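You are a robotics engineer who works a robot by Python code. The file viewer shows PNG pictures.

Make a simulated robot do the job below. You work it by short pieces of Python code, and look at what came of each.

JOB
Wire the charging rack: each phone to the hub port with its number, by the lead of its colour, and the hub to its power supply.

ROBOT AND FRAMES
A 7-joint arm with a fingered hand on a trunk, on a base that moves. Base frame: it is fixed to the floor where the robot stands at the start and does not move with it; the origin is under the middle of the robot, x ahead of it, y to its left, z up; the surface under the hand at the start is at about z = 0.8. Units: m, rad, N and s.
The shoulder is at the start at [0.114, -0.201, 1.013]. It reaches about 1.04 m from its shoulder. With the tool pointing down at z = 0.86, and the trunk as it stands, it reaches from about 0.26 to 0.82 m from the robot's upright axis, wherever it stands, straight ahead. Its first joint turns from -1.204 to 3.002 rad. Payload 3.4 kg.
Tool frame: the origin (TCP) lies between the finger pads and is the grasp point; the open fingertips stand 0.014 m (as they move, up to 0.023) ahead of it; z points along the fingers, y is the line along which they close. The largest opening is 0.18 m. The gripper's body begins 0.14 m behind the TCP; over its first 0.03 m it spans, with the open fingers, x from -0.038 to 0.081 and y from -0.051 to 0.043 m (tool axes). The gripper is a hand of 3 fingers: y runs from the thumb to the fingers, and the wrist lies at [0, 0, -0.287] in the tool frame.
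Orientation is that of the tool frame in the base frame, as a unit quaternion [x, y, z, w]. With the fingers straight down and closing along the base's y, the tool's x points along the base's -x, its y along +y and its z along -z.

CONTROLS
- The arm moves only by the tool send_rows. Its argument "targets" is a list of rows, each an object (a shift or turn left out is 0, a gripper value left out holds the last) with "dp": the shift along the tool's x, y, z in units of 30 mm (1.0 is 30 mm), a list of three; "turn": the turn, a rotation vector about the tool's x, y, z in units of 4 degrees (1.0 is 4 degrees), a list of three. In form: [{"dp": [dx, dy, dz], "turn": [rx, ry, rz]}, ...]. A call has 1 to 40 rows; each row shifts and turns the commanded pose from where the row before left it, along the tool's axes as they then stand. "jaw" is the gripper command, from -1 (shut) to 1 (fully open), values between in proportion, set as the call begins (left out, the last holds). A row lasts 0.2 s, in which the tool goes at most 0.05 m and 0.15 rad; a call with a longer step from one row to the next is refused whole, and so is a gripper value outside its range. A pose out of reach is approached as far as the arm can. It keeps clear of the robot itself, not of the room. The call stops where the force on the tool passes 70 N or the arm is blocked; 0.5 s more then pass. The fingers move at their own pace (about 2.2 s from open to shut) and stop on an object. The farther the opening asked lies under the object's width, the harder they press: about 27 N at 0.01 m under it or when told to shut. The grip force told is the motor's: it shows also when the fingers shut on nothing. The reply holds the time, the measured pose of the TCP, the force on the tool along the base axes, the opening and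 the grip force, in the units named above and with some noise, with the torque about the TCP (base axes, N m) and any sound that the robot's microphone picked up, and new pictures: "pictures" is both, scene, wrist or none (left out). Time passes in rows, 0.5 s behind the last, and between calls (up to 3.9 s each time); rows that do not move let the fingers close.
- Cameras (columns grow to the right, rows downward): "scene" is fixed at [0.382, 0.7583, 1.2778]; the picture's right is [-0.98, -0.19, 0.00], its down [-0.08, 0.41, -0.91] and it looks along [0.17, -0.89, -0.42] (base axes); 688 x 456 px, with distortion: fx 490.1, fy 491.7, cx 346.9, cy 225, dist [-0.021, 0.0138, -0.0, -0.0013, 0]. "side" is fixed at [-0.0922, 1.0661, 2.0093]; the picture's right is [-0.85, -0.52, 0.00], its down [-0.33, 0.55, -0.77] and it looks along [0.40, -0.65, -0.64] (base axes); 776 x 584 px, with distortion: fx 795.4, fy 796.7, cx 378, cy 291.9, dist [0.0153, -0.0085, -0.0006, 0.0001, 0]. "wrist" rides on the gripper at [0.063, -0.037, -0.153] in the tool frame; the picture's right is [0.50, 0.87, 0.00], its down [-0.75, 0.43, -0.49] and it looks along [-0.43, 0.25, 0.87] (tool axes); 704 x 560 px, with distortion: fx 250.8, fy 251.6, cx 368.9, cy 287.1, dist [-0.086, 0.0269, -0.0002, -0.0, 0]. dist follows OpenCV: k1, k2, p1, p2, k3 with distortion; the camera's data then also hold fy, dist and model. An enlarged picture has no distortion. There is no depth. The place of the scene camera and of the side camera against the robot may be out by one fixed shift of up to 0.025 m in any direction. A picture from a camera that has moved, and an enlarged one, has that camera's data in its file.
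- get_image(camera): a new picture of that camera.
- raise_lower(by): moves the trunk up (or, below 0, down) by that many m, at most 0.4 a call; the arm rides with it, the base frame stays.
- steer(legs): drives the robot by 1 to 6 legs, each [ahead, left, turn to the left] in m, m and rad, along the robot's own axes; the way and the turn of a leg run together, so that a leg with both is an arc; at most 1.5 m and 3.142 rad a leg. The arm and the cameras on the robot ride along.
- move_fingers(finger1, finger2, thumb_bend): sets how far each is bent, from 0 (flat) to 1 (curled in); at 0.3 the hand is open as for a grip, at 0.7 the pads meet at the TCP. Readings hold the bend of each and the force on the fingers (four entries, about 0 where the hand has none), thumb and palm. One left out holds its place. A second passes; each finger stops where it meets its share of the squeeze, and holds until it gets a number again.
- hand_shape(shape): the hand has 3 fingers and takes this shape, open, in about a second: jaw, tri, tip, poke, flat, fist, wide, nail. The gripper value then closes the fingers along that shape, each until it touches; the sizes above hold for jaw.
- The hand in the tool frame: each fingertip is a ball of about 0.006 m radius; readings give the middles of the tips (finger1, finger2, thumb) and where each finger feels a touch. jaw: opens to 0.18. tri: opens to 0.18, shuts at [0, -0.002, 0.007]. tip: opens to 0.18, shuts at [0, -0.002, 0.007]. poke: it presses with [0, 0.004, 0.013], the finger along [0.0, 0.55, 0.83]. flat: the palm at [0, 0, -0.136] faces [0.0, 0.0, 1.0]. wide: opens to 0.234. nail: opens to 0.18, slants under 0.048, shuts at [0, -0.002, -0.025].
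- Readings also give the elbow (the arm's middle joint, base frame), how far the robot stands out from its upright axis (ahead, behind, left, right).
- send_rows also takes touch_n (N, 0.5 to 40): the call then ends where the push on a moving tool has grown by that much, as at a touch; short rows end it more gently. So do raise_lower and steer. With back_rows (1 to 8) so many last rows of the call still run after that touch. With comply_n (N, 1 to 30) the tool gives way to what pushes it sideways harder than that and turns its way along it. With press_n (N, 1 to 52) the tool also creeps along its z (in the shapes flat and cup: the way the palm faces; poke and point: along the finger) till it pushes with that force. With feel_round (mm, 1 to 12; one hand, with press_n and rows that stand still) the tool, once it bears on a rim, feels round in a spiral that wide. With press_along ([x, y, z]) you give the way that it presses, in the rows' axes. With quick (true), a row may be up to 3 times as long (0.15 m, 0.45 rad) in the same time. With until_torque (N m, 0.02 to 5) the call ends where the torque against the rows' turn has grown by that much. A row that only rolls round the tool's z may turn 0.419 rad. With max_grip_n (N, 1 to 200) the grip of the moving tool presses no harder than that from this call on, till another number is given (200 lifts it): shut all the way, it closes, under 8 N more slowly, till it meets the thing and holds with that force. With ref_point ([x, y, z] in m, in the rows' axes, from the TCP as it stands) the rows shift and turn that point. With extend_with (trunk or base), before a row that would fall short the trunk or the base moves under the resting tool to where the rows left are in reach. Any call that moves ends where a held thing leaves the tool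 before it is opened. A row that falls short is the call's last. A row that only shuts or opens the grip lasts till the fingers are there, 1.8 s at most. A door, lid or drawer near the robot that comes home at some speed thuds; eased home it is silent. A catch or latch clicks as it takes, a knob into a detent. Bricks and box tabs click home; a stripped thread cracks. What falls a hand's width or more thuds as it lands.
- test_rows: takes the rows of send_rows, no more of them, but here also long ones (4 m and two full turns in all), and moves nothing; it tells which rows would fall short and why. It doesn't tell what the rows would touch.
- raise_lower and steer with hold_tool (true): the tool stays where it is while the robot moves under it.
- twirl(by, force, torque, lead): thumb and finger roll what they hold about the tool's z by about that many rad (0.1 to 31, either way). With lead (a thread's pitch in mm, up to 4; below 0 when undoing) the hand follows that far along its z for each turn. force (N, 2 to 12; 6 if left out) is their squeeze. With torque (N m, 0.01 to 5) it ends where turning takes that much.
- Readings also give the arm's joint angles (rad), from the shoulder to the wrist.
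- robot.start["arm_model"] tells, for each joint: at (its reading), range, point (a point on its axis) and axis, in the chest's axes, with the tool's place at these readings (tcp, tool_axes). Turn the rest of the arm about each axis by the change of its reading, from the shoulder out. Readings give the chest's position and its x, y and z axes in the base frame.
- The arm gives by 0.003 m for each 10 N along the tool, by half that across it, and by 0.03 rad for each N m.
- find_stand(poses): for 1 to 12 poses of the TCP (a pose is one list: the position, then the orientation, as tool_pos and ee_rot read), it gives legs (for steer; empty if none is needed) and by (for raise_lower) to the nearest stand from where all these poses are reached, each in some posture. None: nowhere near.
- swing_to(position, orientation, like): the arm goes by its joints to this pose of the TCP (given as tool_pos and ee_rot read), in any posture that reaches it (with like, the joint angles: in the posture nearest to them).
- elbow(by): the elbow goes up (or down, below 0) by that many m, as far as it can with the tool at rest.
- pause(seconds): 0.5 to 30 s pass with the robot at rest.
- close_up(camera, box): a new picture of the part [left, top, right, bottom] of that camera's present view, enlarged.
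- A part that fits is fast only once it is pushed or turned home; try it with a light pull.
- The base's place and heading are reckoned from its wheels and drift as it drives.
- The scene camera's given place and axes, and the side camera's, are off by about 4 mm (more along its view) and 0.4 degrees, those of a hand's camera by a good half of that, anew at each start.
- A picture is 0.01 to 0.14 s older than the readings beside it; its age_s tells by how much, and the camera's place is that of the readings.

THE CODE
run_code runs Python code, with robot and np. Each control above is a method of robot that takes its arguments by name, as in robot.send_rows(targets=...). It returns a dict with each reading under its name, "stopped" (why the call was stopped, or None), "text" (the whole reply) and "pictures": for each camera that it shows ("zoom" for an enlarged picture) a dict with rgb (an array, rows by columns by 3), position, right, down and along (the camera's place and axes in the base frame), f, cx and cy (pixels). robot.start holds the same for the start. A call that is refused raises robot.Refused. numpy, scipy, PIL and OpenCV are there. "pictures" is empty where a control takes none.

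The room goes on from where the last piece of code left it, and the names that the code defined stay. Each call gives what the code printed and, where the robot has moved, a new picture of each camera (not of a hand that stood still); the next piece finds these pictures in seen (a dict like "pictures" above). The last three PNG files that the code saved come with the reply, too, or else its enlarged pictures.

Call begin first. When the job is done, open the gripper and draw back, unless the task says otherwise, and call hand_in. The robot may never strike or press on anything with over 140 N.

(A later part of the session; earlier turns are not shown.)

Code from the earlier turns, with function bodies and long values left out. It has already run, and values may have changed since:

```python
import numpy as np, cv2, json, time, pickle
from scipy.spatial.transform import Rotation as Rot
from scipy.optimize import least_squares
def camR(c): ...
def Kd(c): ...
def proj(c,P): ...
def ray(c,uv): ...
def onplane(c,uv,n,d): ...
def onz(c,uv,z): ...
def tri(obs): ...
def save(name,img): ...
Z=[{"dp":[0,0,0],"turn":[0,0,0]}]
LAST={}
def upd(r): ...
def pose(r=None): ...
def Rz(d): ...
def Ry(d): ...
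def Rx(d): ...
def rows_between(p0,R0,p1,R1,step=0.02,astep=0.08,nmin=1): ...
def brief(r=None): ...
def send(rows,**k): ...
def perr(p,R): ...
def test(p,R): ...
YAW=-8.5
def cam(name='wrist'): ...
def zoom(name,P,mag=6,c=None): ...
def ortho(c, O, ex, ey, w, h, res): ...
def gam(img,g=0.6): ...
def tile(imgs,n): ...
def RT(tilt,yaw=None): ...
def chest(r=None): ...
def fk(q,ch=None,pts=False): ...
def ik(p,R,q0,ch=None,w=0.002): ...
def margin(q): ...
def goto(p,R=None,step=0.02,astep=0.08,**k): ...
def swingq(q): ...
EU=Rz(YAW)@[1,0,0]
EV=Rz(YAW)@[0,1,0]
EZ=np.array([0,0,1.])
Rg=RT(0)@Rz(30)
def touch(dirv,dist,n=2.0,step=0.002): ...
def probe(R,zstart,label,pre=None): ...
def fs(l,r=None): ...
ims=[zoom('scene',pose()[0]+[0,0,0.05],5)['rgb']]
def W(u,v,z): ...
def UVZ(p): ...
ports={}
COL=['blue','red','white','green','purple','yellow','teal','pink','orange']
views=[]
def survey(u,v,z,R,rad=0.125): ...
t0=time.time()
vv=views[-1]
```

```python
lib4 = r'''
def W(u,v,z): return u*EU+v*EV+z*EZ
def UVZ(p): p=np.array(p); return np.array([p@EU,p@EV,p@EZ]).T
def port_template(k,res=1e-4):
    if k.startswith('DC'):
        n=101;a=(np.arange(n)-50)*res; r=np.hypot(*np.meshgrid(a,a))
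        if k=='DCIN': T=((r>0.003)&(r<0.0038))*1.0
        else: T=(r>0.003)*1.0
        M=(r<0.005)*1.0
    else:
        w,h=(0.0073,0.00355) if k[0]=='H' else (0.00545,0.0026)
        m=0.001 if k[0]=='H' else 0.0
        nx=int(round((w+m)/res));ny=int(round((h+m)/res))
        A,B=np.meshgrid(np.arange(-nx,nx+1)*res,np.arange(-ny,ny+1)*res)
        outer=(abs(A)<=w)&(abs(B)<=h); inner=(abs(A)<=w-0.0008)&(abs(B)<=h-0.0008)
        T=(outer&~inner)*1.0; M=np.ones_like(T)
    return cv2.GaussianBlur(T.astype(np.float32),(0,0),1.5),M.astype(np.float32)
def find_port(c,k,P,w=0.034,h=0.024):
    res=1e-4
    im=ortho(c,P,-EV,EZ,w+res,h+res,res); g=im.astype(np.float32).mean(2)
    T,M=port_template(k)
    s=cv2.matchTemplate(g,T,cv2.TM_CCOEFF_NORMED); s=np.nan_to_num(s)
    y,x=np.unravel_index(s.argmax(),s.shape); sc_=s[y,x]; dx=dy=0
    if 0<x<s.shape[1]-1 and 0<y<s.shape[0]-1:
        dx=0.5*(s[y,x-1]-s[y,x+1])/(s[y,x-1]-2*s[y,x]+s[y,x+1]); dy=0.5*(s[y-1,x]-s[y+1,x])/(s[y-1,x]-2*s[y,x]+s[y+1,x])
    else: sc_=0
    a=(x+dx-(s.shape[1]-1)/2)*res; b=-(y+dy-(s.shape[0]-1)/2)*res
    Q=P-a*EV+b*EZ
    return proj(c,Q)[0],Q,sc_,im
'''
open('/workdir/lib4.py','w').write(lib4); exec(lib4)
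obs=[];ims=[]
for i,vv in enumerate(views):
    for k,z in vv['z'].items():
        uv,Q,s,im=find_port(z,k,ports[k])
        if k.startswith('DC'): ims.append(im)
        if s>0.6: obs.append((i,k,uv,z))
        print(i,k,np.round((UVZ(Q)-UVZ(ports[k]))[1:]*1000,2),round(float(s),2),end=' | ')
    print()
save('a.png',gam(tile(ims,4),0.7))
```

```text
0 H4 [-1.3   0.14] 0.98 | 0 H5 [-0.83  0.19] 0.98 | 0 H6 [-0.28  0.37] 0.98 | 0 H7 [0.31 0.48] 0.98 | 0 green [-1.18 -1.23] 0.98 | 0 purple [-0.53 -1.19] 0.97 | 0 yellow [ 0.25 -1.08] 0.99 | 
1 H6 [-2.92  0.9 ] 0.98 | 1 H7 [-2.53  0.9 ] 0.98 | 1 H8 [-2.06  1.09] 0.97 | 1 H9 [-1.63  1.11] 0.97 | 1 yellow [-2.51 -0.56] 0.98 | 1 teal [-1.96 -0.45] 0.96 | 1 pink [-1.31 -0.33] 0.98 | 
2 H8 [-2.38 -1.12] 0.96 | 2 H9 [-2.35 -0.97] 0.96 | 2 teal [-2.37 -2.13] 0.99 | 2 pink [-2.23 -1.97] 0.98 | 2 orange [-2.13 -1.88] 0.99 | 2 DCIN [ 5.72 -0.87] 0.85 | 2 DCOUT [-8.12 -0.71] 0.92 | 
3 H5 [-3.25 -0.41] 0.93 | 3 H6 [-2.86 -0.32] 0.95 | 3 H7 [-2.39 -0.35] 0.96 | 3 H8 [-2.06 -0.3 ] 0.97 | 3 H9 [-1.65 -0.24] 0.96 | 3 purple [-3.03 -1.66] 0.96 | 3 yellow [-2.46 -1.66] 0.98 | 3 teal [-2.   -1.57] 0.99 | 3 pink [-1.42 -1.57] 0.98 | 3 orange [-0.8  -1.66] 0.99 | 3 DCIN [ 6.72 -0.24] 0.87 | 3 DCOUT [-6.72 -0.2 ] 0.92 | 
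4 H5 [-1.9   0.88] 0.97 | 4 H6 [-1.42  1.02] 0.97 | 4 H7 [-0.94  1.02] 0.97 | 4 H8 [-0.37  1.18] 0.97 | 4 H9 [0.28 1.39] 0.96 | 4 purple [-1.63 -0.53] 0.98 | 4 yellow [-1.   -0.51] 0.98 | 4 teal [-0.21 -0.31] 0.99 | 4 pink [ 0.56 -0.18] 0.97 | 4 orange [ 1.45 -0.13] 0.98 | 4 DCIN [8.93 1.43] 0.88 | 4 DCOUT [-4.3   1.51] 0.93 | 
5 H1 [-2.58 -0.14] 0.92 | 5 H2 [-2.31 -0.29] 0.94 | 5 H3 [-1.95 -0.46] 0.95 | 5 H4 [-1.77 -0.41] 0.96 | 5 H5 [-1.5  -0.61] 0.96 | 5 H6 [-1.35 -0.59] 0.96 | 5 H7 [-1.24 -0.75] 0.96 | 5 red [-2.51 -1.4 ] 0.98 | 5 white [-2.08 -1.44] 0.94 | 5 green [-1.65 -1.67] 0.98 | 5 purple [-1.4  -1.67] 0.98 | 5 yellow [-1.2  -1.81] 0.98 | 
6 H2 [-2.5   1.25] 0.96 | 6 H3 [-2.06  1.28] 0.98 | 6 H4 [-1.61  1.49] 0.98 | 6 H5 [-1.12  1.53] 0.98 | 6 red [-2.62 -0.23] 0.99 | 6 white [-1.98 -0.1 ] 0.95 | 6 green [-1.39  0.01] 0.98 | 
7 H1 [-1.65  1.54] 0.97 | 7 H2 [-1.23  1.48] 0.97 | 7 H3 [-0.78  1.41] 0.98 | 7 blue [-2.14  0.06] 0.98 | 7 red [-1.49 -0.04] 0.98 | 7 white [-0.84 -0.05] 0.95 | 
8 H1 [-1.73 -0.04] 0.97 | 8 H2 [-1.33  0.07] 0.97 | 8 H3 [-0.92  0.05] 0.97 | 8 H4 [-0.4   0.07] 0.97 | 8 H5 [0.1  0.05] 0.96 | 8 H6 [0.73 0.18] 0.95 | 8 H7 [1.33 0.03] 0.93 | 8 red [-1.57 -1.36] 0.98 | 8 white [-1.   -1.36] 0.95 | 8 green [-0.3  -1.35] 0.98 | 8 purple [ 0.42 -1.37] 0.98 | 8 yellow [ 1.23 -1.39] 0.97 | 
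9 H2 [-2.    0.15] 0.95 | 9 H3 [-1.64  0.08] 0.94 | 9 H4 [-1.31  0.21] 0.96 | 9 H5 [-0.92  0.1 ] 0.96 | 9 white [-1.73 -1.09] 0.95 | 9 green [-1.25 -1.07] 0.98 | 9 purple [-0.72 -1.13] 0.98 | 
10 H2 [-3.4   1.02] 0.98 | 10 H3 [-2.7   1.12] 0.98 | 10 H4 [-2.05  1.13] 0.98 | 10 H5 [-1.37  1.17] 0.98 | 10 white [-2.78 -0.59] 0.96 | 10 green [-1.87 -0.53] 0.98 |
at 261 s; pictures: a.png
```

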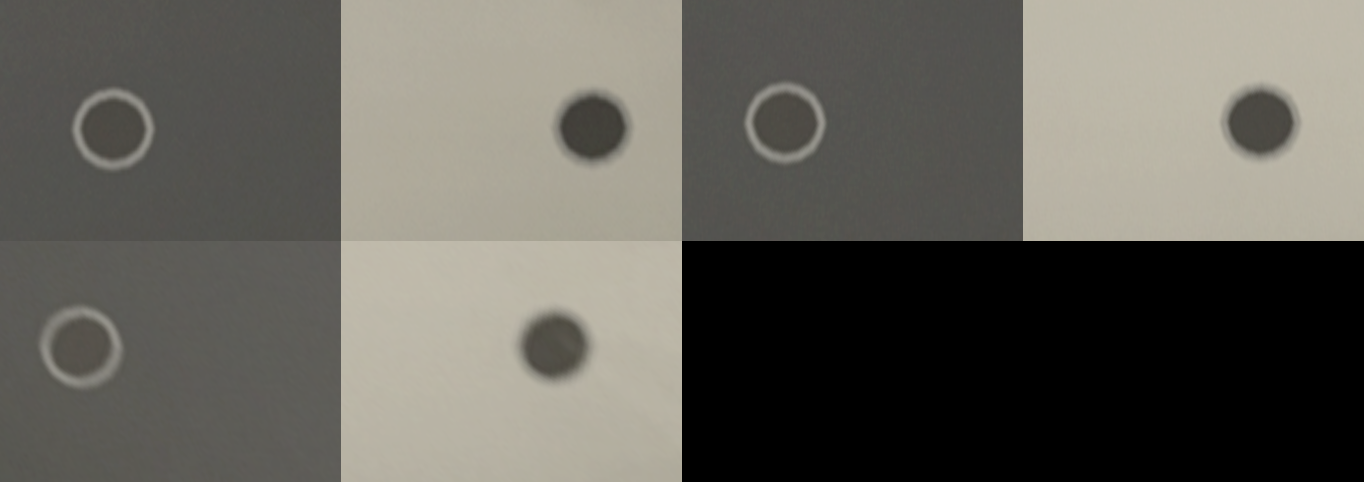

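```python
keys=list(ports)
def corr(c,x):
    Rc=camR(c); d=dict(c)
    d['position']=np.array(c['position'])+Rc.T@x[:3]
    Rn=Rot.from_rotvec(x[3:6]).as_matrix()@Rc
    u_,_,vt=np.linalg.svd(Rn);Rn=u_@vt
    d['right'],d['down'],d['along']=Rn
    return d
def ba(perview=False,sig=0.0005,fscale=False):
    nv=len(views)
    def unpack(x): return x[:6],x[7:7+60].reshape(20,3),x[67:].reshape(-1,3)
    def f(x):
        h,P,D=unpack(x); out=[]
        for i,k,uv,z in obs:
            c=corr(z,h)
            if perview: c['position']=c['position']+D[i]
            X=camR(c)@(P[keys.index(k)]-c['position'])
            ff=c['f']*(1+x[6])
            out.append((np.array([X[0]/X[2]*ff+c['cx'],X[1]/X[2]*ff+c['cy']])-uv)/c['f']*0.2/0.0001)
        return np.r_[np.concatenate(out),h[:3]/0.003,h[3:]/0.005,x[6]/(0.01 if fscale else 1e-6),D.ravel()/sig]
    x0=np.r_[np.zeros(7),np.array([ports[k] for k in keys]).ravel(),np.zeros(3*nv if perview else 0)]
    s=least_squares(f,x0,x_scale=0.001); h,P,D=unpack(s.x)
    res=s.fun[:2*len(obs)].reshape(-1,2)*0.1
    print('rms mm',res.std(),'h',h[:3]*1000,np.degrees(h[3:]),'f',s.x[6])
    if perview: print(UVZ(D)*1000)
    else:
        for i in range(nv): print(i,res[[j for j,o in enumerate(obs) if o[0]==i]].mean(0))
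    return h,P
h,P=ba(); print(np.c_[UVZ(P)*1000])
h2,P2=ba(True,0.0007,True); print(np.c_[UVZ(P2)*1000])
```

```text
rms mm 0.283124818363408 h [ 0.5103  0.1927 -2.3995] [ 0.1706  0.1349 -0.0501] f -2.231517207635575e-09
0 [-0.4536  0.0132]
1 [ 0.3356 -0.3665]
2 [0.3408 0.2986]
3 [-0.1448 -0.1056]
4 [-0.2772 -0.106 ]
5 [-0.1579  0.1946]
6 [ 0.2047 -0.3309]
7 [ 0.0053 -0.2392]
8 [0.1574 0.4139]
9 [-0.0882 -0.1378]
10 [0.4649 0.0451]
[[  757.7524   267.0845   840.0973]
 [  758.4267   206.9514   839.5981]
 [  758.1478   147.0292   839.7286]
 [  757.7508    87.2482   839.8774]
 [  758.1526    27.2717   839.483 ]
 [  758.91     -32.5829   838.6247]
 [  758.7013   -92.6741   838.6517]
 [  758.9474  -153.0204   838.7271]
 [  758.6453  -213.1166   838.9989]
 [13965.1507  2729.5044 -8369.4577]
 [  757.9061   237.111    897.7727]
 [  758.2131   157.1109   897.5118]
 [  757.7941    77.3634   897.5445]
 [  758.5398    -2.4435   896.8263]
 [  758.6448   -82.6452   896.6647]
 [  759.0145  -162.9569   896.6768]
 [  758.4165  -243.0589   897.0886]
 [  758.2587  -322.8792   896.7799]
 [  758.8373  -264.9953   838.4359]
 [  758.1906  -337.8036   838.9965]]
rms mm 0.02672121105698665 h [-0.161   1.5242 -2.0622] [-0.0424  0.0186 -0.1143] f -0.0015322293930601209
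[[-0.1748 -1.0847  0.2724]
 [-0.2664  0.5766 -0.6549]
 [ 0.8696  0.7667 -0.2252]
 [-0.5003 -0.3187  0.5803]
 [-0.5493 -0.4125 -0.2311]
 [ 0.8791 -0.1105  0.0111]
 [ 0.1681  0.2456 -0.7099]
 [-0.1791  0.3418 -0.1742]
 [ 0.114  -0.3949  1.1374]
 [-0.0673 -0.2449 -0.0586]
 [-0.2937  0.6357  0.0526]]
[[  759.2715   267.4672   839.1754]
 [  759.0137   207.2227   839.2517]
 [  758.6976   147.1279   839.3711]
 [  758.595     87.1092   839.3659]
 [  758.3896    27.1621   839.3645]
 [  758.3566   -32.8008   839.3003]
 [  758.2724   -92.8022   839.187 ]
 [  758.2366  -152.7959   839.1846]
 [  758.2324  -212.8154   839.1238]
 [-3982.9098  -564.404   4250.4208]
 [  759.2235   237.2221   897.2926]
 [  758.8564   157.0804   897.3981]
 [  758.5939    77.0914   897.4005]
 [  758.435     -2.8577   897.3258]
 [  758.3108   -82.8099   897.2134]
 [  758.2877  -162.8468   897.1746]
 [  758.1778  -242.8147   897.1745]
 [  758.0783  -322.7719   897.0722]
 [  758.3463  -264.8146   838.8953]
 [  758.2247  -337.8327   838.9019]]
at 261 s; pictures: none, as the robot has not moved
```

```python
HC=h2.copy()
def U0(v): return 0.75855+0.0018*v
for i in range(9): v=0.2672-0.06*i; ports[f'H{i+1}']=W(U0(v),v,0.8393)
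for i,cn in enumerate(COL): v=0.3172-0.08*i; ports[cn]=W(U0(v),v,0.8973)
ports['DCIN']=W(U0(-0.2648),-0.2648,0.8393); ports['DCOUT']=W(U0(-0.3378),-0.3378,0.8393)
def grid(im,w,h,res,step=0.005,col=(255,0,0)):
    im=im.copy(); H,Wd=im.shape[:2]
    for k in range(-int(w/2/step),int(w/2/step)+1):
        x=int(round((Wd-1)/2+k*step/res)); L=14 if k%2==0 else 7
        cv2.line(im,(x,0),(x,L),col,1); cv2.line(im,(x,H-L),(x,H),col,1)
        if k%2==0: cv2.putText(im,str(int(round(k*step*1000))),(x+2,24),0,0.4,col,1)
    for k in range(-int(h/2/step),int(h/2/step)+1):
        y=int(round((H-1)/2-k*step/res)); L=14 if k%2==0 else 7
        cv2.line(im,(0,y),(L,y),col,1); cv2.line(im,(Wd-L,y),(Wd,y),col,1)
        if k%2==0: cv2.putText(im,str(int(round(k*step*1000))),(16,y+4),0,0.4,col,1)
    return im
goto(W(0.63,0.12,0.96),RT(20)@Rz(30))
upd(robot.hand_shape(shape='jaw')); send(Z*2,jaw=-0.2)
goto(W(0.66,0.125,0.88),RT(-10)@Rz(30)); upd(robot.pause(seconds=1.0)); print(brief())
Pp=W(0.655,0.125,0.808)
z1=corr(zoom('wrist',Pp,5),HC)
im1=grid(ortho(z1,Pp,-EV,EU,0.08,0.07,0.0001),0.08,0.07,0.0001)
goto(W(0.64,0.125,0.88),RT(35)@Rz(30)); upd(robot.pause(seconds=1.0)); print(brief())
z2=corr(zoom('wrist',Pp,5),HC)
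im2=grid(ortho(z2,Pp,-EV,EU,0.08,0.07,0.0001),0.08,0.07,0.0001)
save('a.png',tile([im1,im2],2))
```

```text
t=269.4 p=[0.6696, 0.0231, 0.8783] F=[0.01, 0.11, 0.27] w=0.0716 gf=0.0 stop=None
t=273.5 p=[0.654, 0.0291, 0.8808] F=[-0.03, -0.3, -0.17] w=0.0716 gf=0.0 stop=None
at 273 s; pictures: scene, wrist, side, a.png
```

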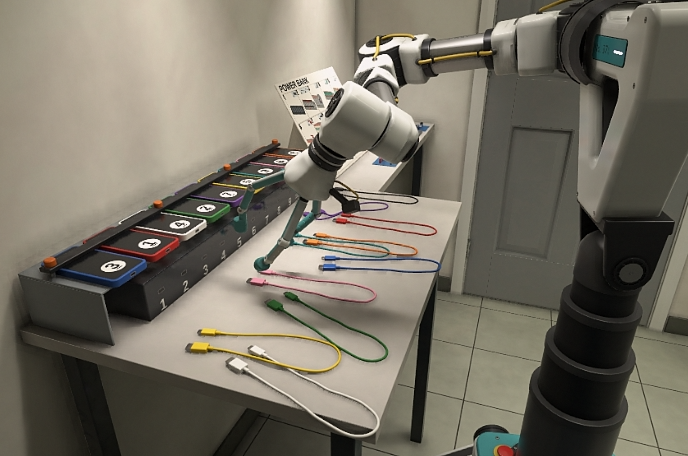

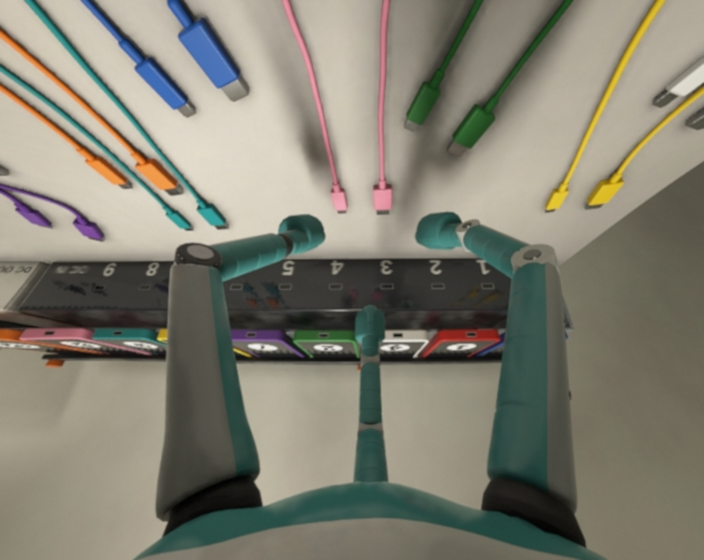

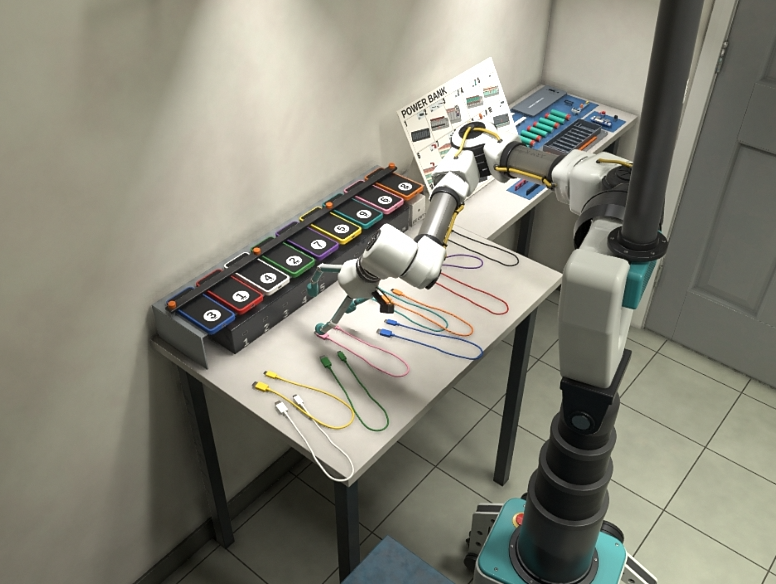

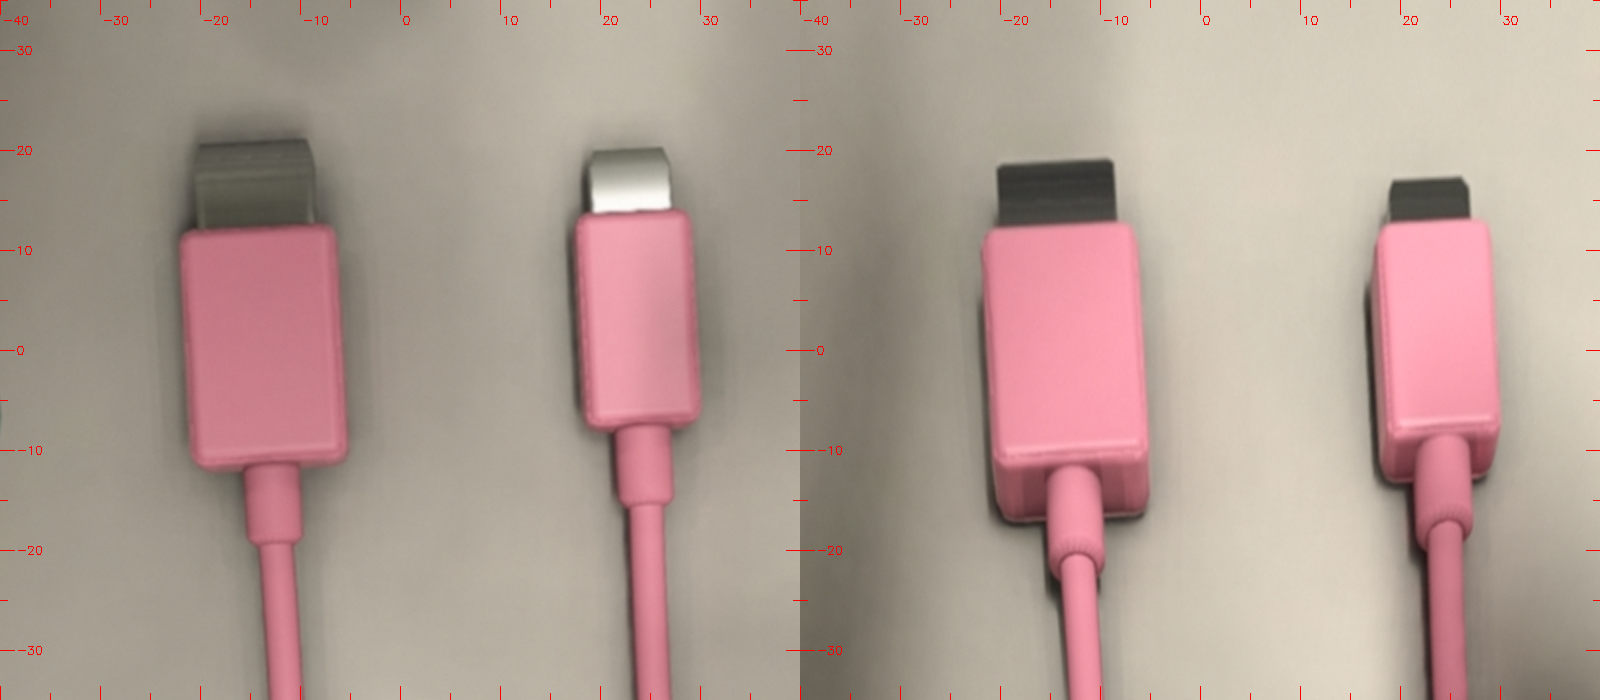

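```python
def fingers(wait=1.5,**k):
    r=upd(robot.move_fingers(**k))
    if wait: r=upd(robot.pause(seconds=wait))
    return r
def settle(p,R,n=4,tol=0.3,verbose=False,**k):
    for i in range(n):
        e,a=perr(p,R)
        if verbose: print('  err',np.round(UVZ(e),2),np.round(a,2))
        if np.abs(e).max()<tol and np.abs(a).max()<0.35: break
        goto(p,R,step=0.01,**k); upd(robot.pause(seconds=0.6))
    return perr(p,R)
fingers(finger1=0.64,thumb_bend=0.64,finger2=0.5); fs('pre')
yawp=YAW+2.7; tl=35
Rg=RT(tl,yawp)@Rz(30)
pg=W(0.6554-0.0006,0.1388,0.845)
print(settle(pg,Rg,n=7,tol=0.15,verbose=True))
z=corr(zoom('wrist',pg-[0,0,0.025],4),HC)
save('a.png',tile([z['rgb'][::-1,::-1],zoom('scene',pg-[0,0,0.02],6)['rgb']],2))
```

```text
pre fingers [0.64, 0.5, 0.64] [[0.0175, 0.0094, 0.0083], [-0.044, 0.0245, 0.0069], [-0.0006, -0.0194, 0.0077]] w 0.0194 gf 0.1 [0.1, 0.0, 0.0, 0.0, 0.1, 0.0]
  err [-12.27 -13.45  35.8 ] [ 0.   -0.29 -3.03]
  err [-0.25  1.49 -0.8 ] [ 0.06 -0.02  0.17]
  err [ 1.13 -0.93  0.1 ] [-0.01  0.02  0.03]
  err [-1.65  0.07  0.6 ] [-0.08 -0.09  0.12]
  err [ 1.23  0.4  -0.2 ] [ 0.1   0.01 -0.32]
  err [-0.8  1.1  1.9] [0.23 0.05 0.1 ]
  err [ 0.14  0.23 -1.5 ] [-0.29  0.22 -0.07]
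(array([ 1.4765, -0.5898,  0.5   ]), array([-0.208 , -0.1975,  0.05  ]))
at 285 s; pictures: scene, wrist, side, a.png
```

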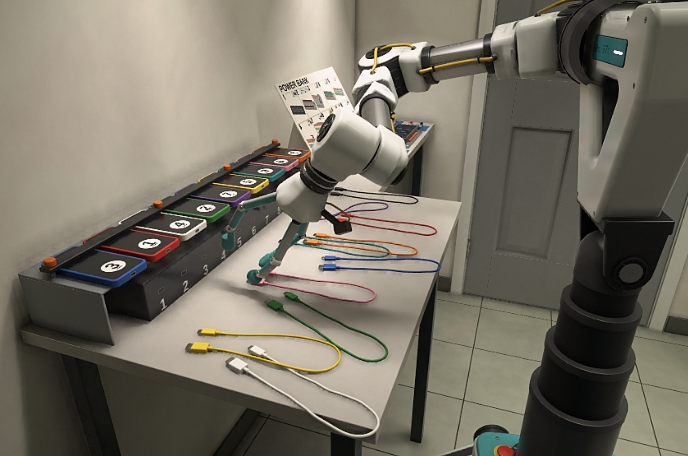

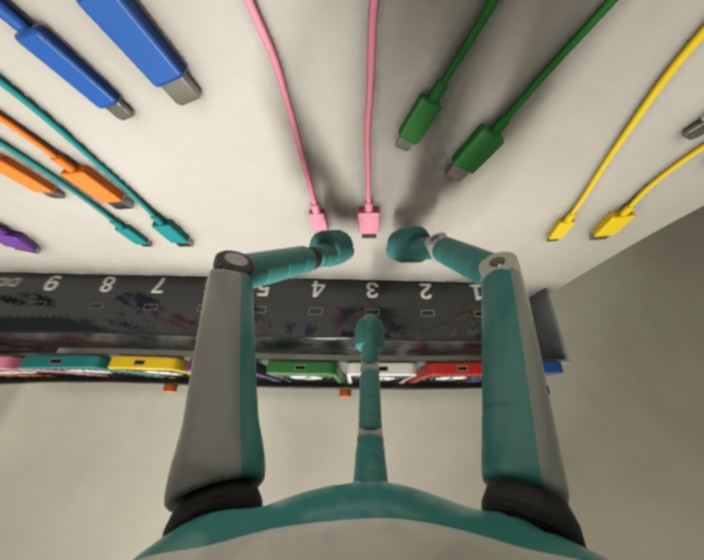

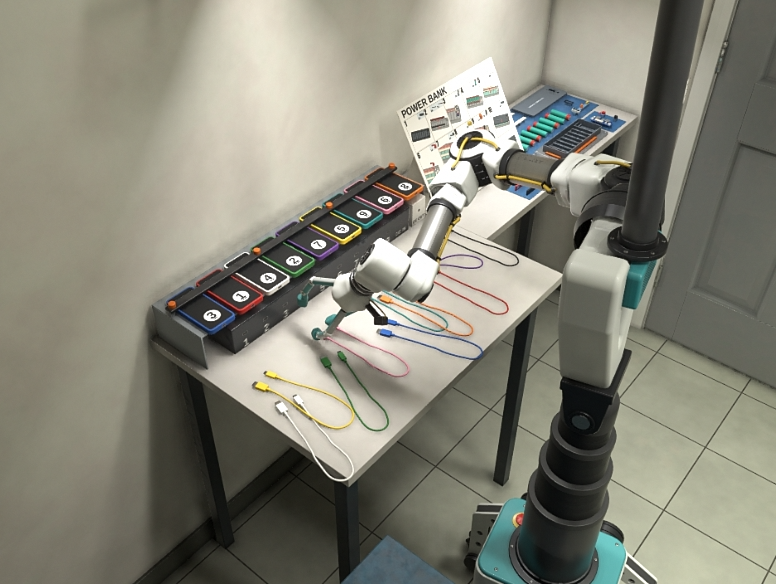

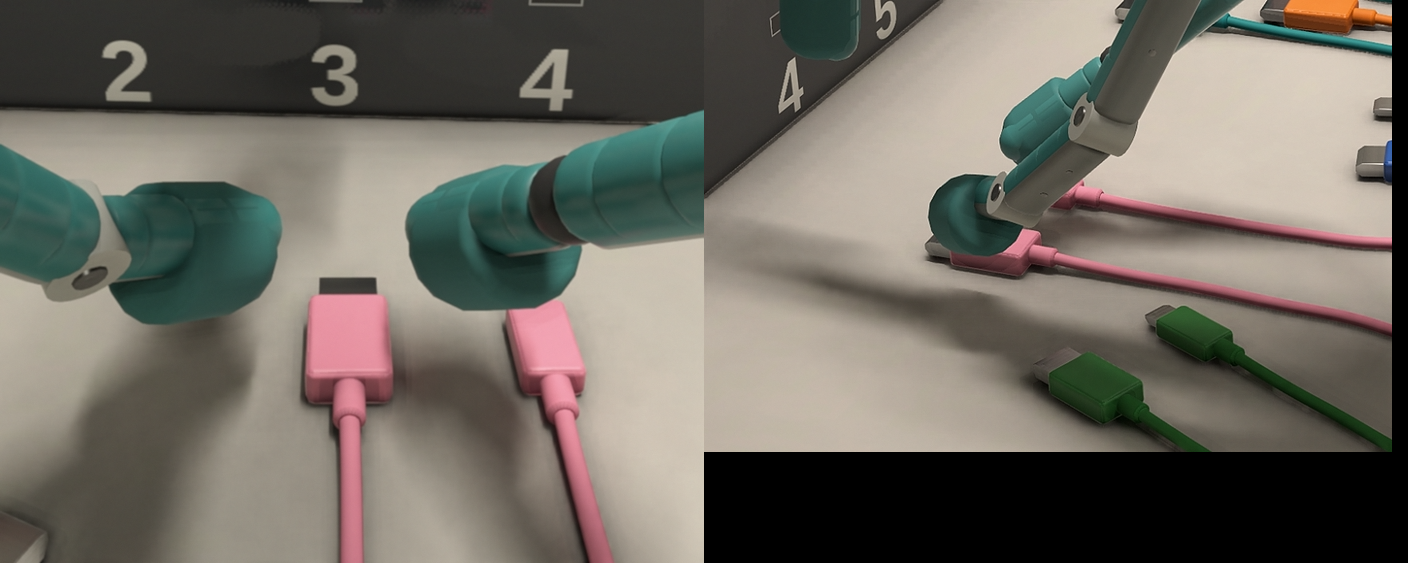

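```python
def shift(d,n=1,**k):
    p0,R0=pose()
    return send(rows_between(p0,R0,p0+np.array(d),R0,1,1,nmin=n),**k)
p00,R00=pose()
def log(l):
    p,R=pose(); print(l,np.round(UVZ(p-p00)*1000,2),np.round(np.degrees(Rot.from_matrix(R@R00.T).as_rotvec()),2),LAST['joint angles'],LAST['chest position'],LAST['chest axes'][0],LAST['t'])
for i in range(3): upd(robot.pause(seconds=1)); log('pause')
for i in range(2): send(Z); log('zero')
for i in range(6):
    shift(W(0,0.0003,0)); log('v+.3'); upd(robot.pause(seconds=0.5)); log('   p')
for i in range(4):
    shift(W(0,-0.0003,0)); log('v-.3')
for i in range(5):
    shift(W(0,0,0.0003)); log('z+.3')
for i in range(3):
    shift(W(0,0,0.001),5); log('z+1/5')
```

```text
pause [-0.01  0.1   0.  ] [0. 0. 0.] [1.415, 0.459, -1.843, 2.1, 0.628, -1.569, 0.881] [0.1001, 0.0167, 1.2145] [0.9964, 0.0607, -0.0585] 285.6
pause [-0.01  0.1   0.  ] [0. 0. 0.] [1.415, 0.459, -1.843, 2.1, 0.628, -1.569, 0.881] [0.1001, 0.0167, 1.2145] [0.9964, 0.0607, -0.0585] 286.6
pause [0. 0. 0.] [0. 0. 0.] [1.415, 0.459, -1.843, 2.1, 0.628, -1.569, 0.881] [0.1001, 0.0167, 1.2145] [0.9964, 0.0607, -0.0585] 287.6
zero [-0.01  0.1   0.  ] [0. 0. 0.] [1.415, 0.459, -1.843, 2.1, 0.628, -1.569, 0.881] [0.1001, 0.0167, 1.2145] [0.9964, 0.0607, -0.0585] 287.8
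zero [-0.01  0.1   0.  ] [0. 0. 0.] [1.415, 0.459, -1.843, 2.1, 0.628, -1.569, 0.881] [0.1001, 0.0167, 1.2145] [0.9964, 0.0607, -0.0585] 288.1
v+.3 [-0.01  0.1   0.  ] [0. 0. 0.] [1.415, 0.459, -1.843, 2.1, 0.628, -1.569, 0.881] [0.1001, 0.0167, 1.2145] [0.9964, 0.0607, -0.0585] 288.4
   p [-0.01  0.1   0.  ] [0. 0. 0.] [1.415, 0.459, -1.843, 2.1, 0.628, -1.569, 0.881] [0.1001, 0.0167, 1.2145] [0.9964, 0.0607, -0.0585] 288.9
v+.3 [-0.01  0.1   0.  ] [0. 0. 0.] [1.415, 0.459, -1.843, 2.1, 0.628, -1.569, 0.881] [0.1001, 0.0167, 1.2145] [0.9964, 0.0607, -0.0585] 289.2
   p [-0.01  0.1   0.  ] [0. 0. 0.] [1.415, 0.459, -1.843, 2.1, 0.628, -1.569, 0.881] [0.1001, 0.0167, 1.2145] [0.9964, 0.0607, -0.0585] 289.7
v+.3 [-0.54  0.93  0.3 ] [0. 0. 0.] [1.417, 0.459, -1.841, 2.1, 0.63, -1.569, 0.88] [0.1001, 0.0167, 1.2145] [0.9964, 0.0607, -0.0585] 290.2
   p [-0.46  1.04  0.4 ] [0. 0. 0.] [1.417, 0.459, -1.841, 2.1, 0.63, -1.569, 0.88] [0.1001, 0.0167, 1.2145] [0.9964, 0.0607, -0.0585] 290.7
v+.3 [-0.46  1.04  0.4 ] [0. 0. 0.] [1.417, 0.459, -1.841, 2.1, 0.63, -1.569, 0.88] [0.1001, 0.0167, 1.2145] [0.9964, 0.0607, -0.0585] 290.9
   p [-0.46  1.04  0.4 ] [0. 0. 0.] [1.417, 0.459, -1.841, 2.1, 0.63, -1.569, 0.88] [0.1001, 0.0167, 1.2145] [0.9964, 0.0607, -0.0585] 291.4
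v+.3 [-0.32  1.47 -0.4 ] [0. 0. 0.] [1.415, 0.459, -1.841, 2.101, 0.628, -1.571, 0.881] [0.1001, 0.0167, 1.2145] [0.9964, 0.0607, -0.0585] 292.0
   p [-0.5   1.34 -0.6 ] [0. 0. 0.] [1.415, 0.461, -1.841, 2.103, 0.628, -1.571, 0.881] [0.1001, 0.0167, 1.2145] [0.9964, 0.0607, -0.0585] 292.5
v+.3 [-1.41  1.31  0.5 ] [0. 0. 0.] [1.415, 0.457, -1.841, 2.1, 0.63, -1.571, 0.881] [0.1001, 0.0168, 1.2145] [0.9964, 0.0607, -0.0586] 293.2
   p [-1.76  0.95  0.4 ] [0. 0. 0.] [1.415, 0.457, -1.841, 2.1, 0.628, -1.571, 0.881] [0.1001, 0.0167, 1.2145] [0.9964, 0.0607, -0.0585] 293.7
v-.3 [-1.22  0.02  0.  ] [0. 0. 0.] [1.415, 0.461, -1.841, 2.101, 0.628, -1.571, 0.881] [0.1001, 0.0167, 1.2145] [0.9964, 0.0608, -0.0585] 294.4
v-.3 [-0.34 -0.45  0.8 ] [0. 0. 0.] [1.415, 0.461, -1.841, 2.101, 0.63, -1.571, 0.88] [0.1001, 0.0167, 1.2145] [0.9964, 0.0607, -0.0585] 295.0
v-.3 [-0.25 -0.34  1.  ] [0. 0. 0.] [1.415, 0.461, -1.84, 2.101, 0.63, -1.571, 0.88] [0.1001, 0.0167, 1.2145] [0.9964, 0.0607, -0.0585] 295.2
v-.3 [-0.75 -0.41  0.8 ] [0. 0. 0.] [1.415, 0.461, -1.841, 2.103, 0.628, -1.573, 0.881] [0.1001, 0.0167, 1.2145] [0.9964, 0.0607, -0.0585] 295.8
z+.3 [-0.85 -0.43  0.7 ] [0. 0. 0.] [1.415, 0.461, -1.841, 2.105, 0.628, -1.573, 0.881] [0.1001, 0.0167, 1.2145] [0.9964, 0.0607, -0.0585] 296.0
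z+.3 [-0.85 -0.43  0.7 ] [0. 0. 0.] [1.415, 0.461, -1.841, 2.105, 0.628, -1.573, 0.881] [0.1001, 0.0167, 1.2145] [0.9964, 0.0607, -0.0585] 296.3
z+.3 [-0.85 -0.43  0.7 ] [0. 0. 0.] [1.415, 0.461, -1.841, 2.105, 0.628, -1.573, 0.881] [0.1001, 0.0167, 1.2145] [0.9964, 0.0607, -0.0585] 296.6
z+.3 [-0.85 -0.43  0.7 ] [0. 0. 0.] [1.415, 0.461, -1.841, 2.105, 0.628, -1.573, 0.881] [0.1001, 0.0167, 1.2145] [0.9964, 0.0607, -0.0585] 296.9
z+.3 [-0.73 -0.51  1.3 ] [0. 0. 0.] [1.417, 0.461, -1.84, 2.103, 0.63, -1.573, 0.88] [0.1002, 0.0168, 1.2145] [0.9964, 0.0607, -0.0586] 297.7
z+1/5 [-0.65 -0.4   1.4 ] [0. 0. 0.] [1.417, 0.461, -1.838, 2.101, 0.632, -1.573, 0.878] [0.1001, 0.0167, 1.2145] [0.9964, 0.0607, -0.0585] 298.9
z+1/5 [1.1  0.06 2.8 ] [0. 0. 0.] [1.431, 0.459, -1.848, 2.101, 0.641, -1.566, 0.885] [0.1002, 0.0167, 1.2143] [0.9964, 0.0607, -0.0587] 300.3
z+1/5 [-0.22 -0.54  5.6 ] [0. 0. 0.] [1.433, 0.461, -1.847, 2.108, 0.644, -1.571, 0.887] [0.1002, 0.0167, 1.2143] [0.9964, 0.0607, -0.0587] 301.6
at 302 s; pictures: scene, wrist, side
```

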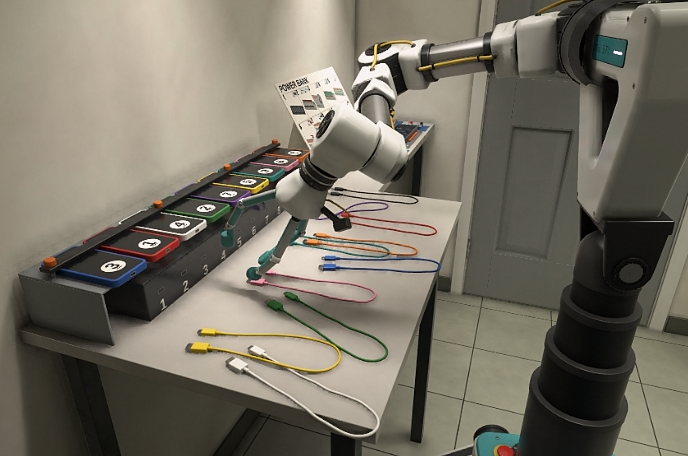

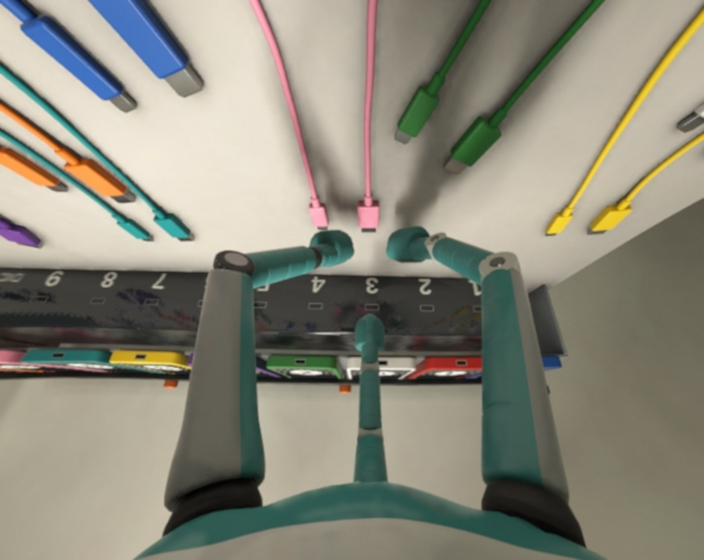

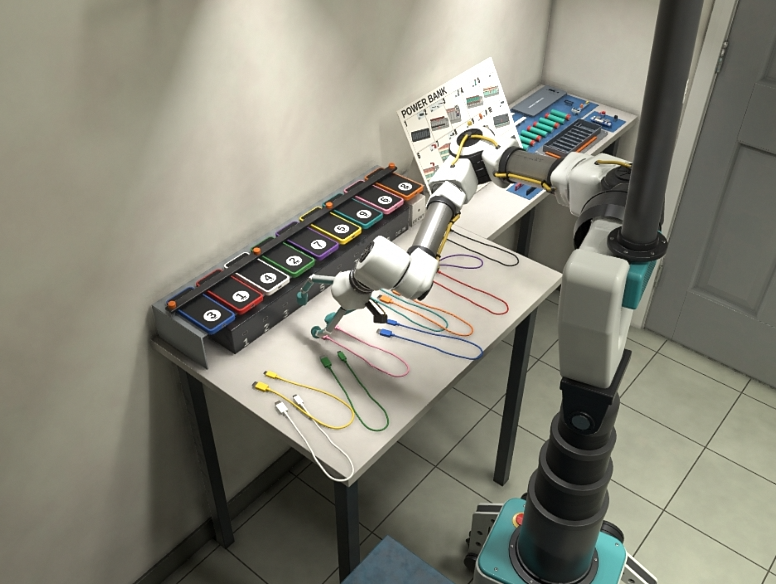

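```python
goto(pg-[0,0,0.013],Rg,step=0.005); upd(robot.pause(seconds=0.6)); print(UVZ(perr(pg-[0,0,0.013],Rg)[0]))
r=touch([0,0,-1],0.02,2.0,0.001); r=upd(robot.pause(seconds=0.6)); print(brief(),UVZ(pose()[0]),r.get('touch'),r['finger forces'])
def look(name='a.png',off=-0.012,mw=5):
    p,R=pose(); P=p+[0,0,off]
    z=zoom('wrist',P,mw); s=zoom('scene',P,6); d=zoom('side',P,6)
    a=z['rgb'][::-1,::-1]
    b=cv2.resize(s['rgb'][56:-56,129:-129],(704,556),interpolation=cv2.INTER_CUBIC)
    c=cv2.resize(d['rgb'][122:-122,173:-173],(704,556),interpolation=cv2.INTER_CUBIC)
    save(name,gam(tile([a,b,c],3),0.85)); return corr(z,HC),s,d
_=look()
```

```text
[-0.7012  1.8266  0.8   ]
t=307.4 p=[0.6661, 0.0415, 0.8201] F=[0.0, -0.2, 1.3] w=0.0188 gf=0.4 stop=None [0.6526 0.1395 0.8201] [None, None, [0.004, -0.0205, 0.0144]] [0.0, 0.1, 0.0, 0.0, 1.3, 0.0]
at 307 s; pictures: scene, wrist, side
```

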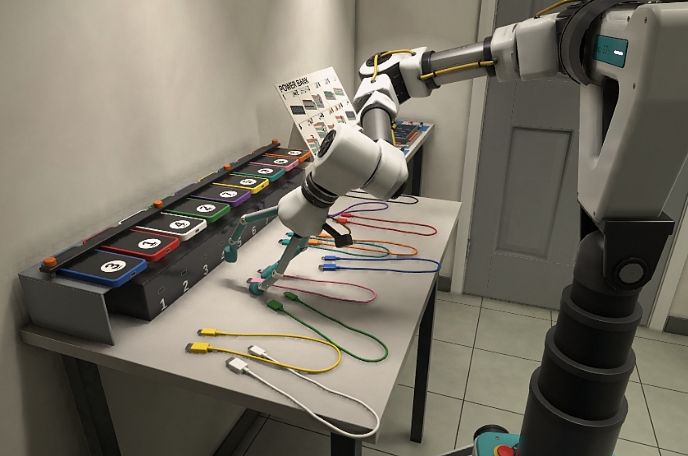

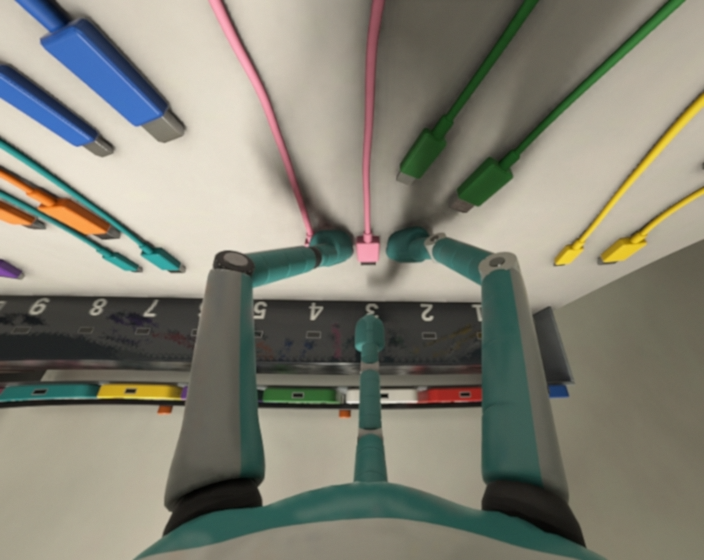

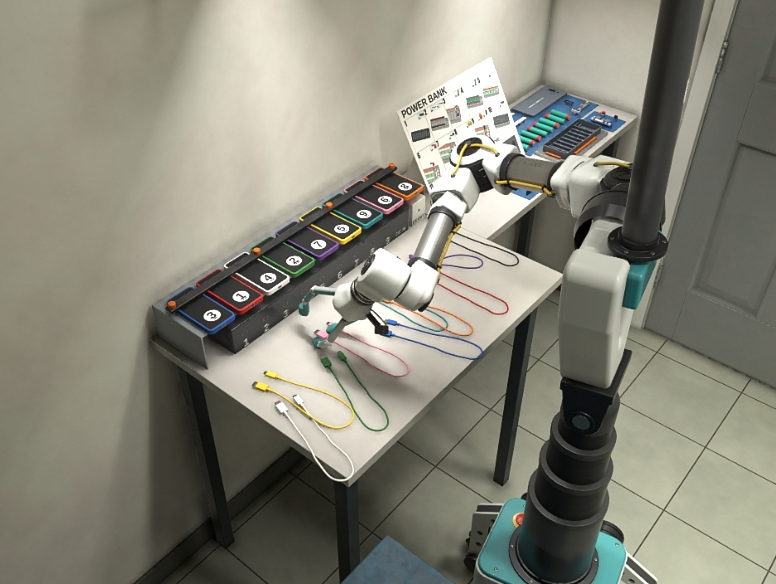

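View /workdir/runs/start0/a.png

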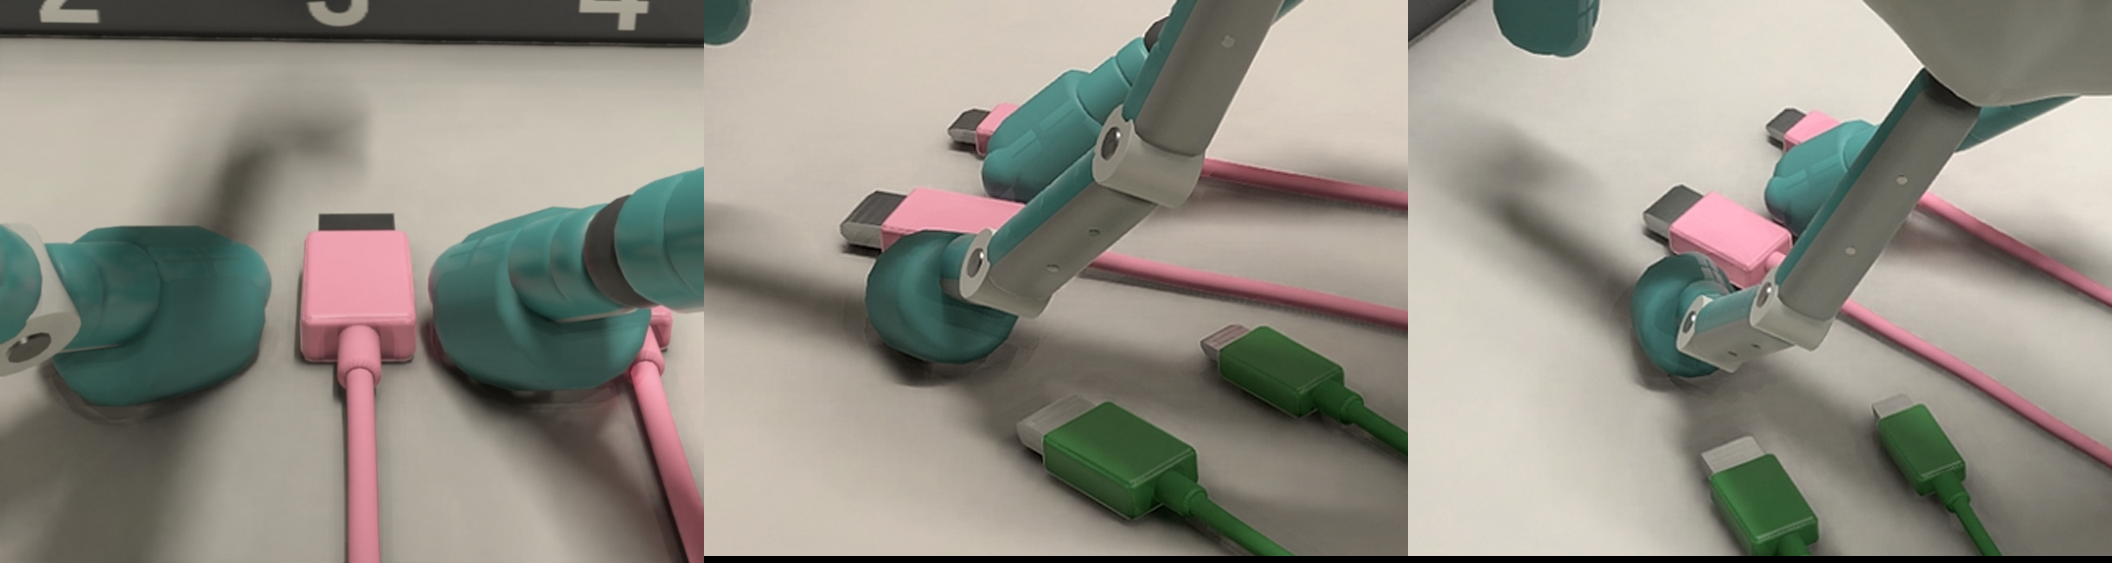

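```python
def look(name='a.png',off=-0.012,mw=5,P=None):
    p,R=pose(); P=p+[0,0,off] if P is None else P
    z=zoom('wrist',P,mw); s=zoom('scene',P,6); d=zoom('side',P,6)
    a=z['rgb'][::-1,::-1][:,52:-52]
    b=cv2.resize(s['rgb'][56:-56,162:-162],(600,560),interpolation=cv2.INTER_CUBIC)
    c=cv2.resize(d['rgb'][122:-122,206:-206],(600,560),interpolation=cv2.INTER_CUBIC)
    save(name,gam(tile([a,b,c],3),0.85)); return corr(z,HC),s,d
def ft(l=''):
    r=LAST; print(l,'p',np.round(UVZ(pose()[0])*1000,1),'F',np.round(UVZ(r.get('mean force',r['force'])),1),'b',r['bend'],'ff',r['finger forces'],'gf',r['grasp_force'],'\n    tips',r['fingertips'],'touch',r.get('touch'))
shift(W(0.002,-0.0005,0.001)); 
fingers(finger1=0.655,thumb_bend=0.655,wait=0.6); ft('655')
touch([0,0,-1],0.01,2.0,0.001); upd(robot.pause(seconds=0.6)); ft('down')
fingers(finger1=0.665,thumb_bend=0.665,wait=0.6); ft('665')
_=look('a.png')
fingers(finger1=0.68,thumb_bend=0.68,wait=0.6); ft('68')
_=look('b.png')
```

```text
655 p [656.2 139.2 821.9] F [ 0.2 -0.1  0.2] b [0.65, 0.5, 0.65] ff [0.0, 0.0, 0.1, 0.0, 0.0, 0.0] gf 0.0 
    tips [[0.0158, 0.0089, 0.0062], [-0.044, 0.0245, 0.0069], [-0.0002, -0.0183, 0.0064]] touch None
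down p [656.9 138.7 818.2] F [0.1 0.6 2. ] b [0.65, 0.5, 0.64] ff [0.0, 0.0, 0.0, 0.1, 2.3, 0.0] gf 1.2 
    tips [[0.0158, 0.0089, 0.0062], [-0.044, 0.0245, 0.0069], [-0.0002, -0.0185, 0.0077]] touch [None, None, [0.0042, -0.0193, 0.0136]]
665 p [654.9 138.4 819.7] F [-0.5 -0.9  2.4] b [0.66, 0.5, 0.65] ff [0.1, 0.0, 0.0, 0.1, 2.9, 0.0] gf 2.0 
    tips [[0.014, 0.0087, 0.0074], [-0.044, 0.0245, 0.0069], [0.0002, -0.0193, 0.0082]] touch [None, None, [0.0042, -0.0202, 0.0149]]
68 p [656.5 139.  823.7] F [0.1 0.7 5.5] b [0.66, 0.5, 0.69] ff [6.2, 0.1, 0.0, 0.1, 3.5, 0.1] gf 5.1 
    tips [[0.0135, 0.0096, 0.0084], [-0.044, 0.0245, 0.0069], [0.0005, -0.0062, 0.0057]] touch [[0.0135, 0.0066, 0.0114], None, [0.003, -0.003, 0.008]]
at 316 s; pictures: scene, wrist, side, a.png, b.png
```

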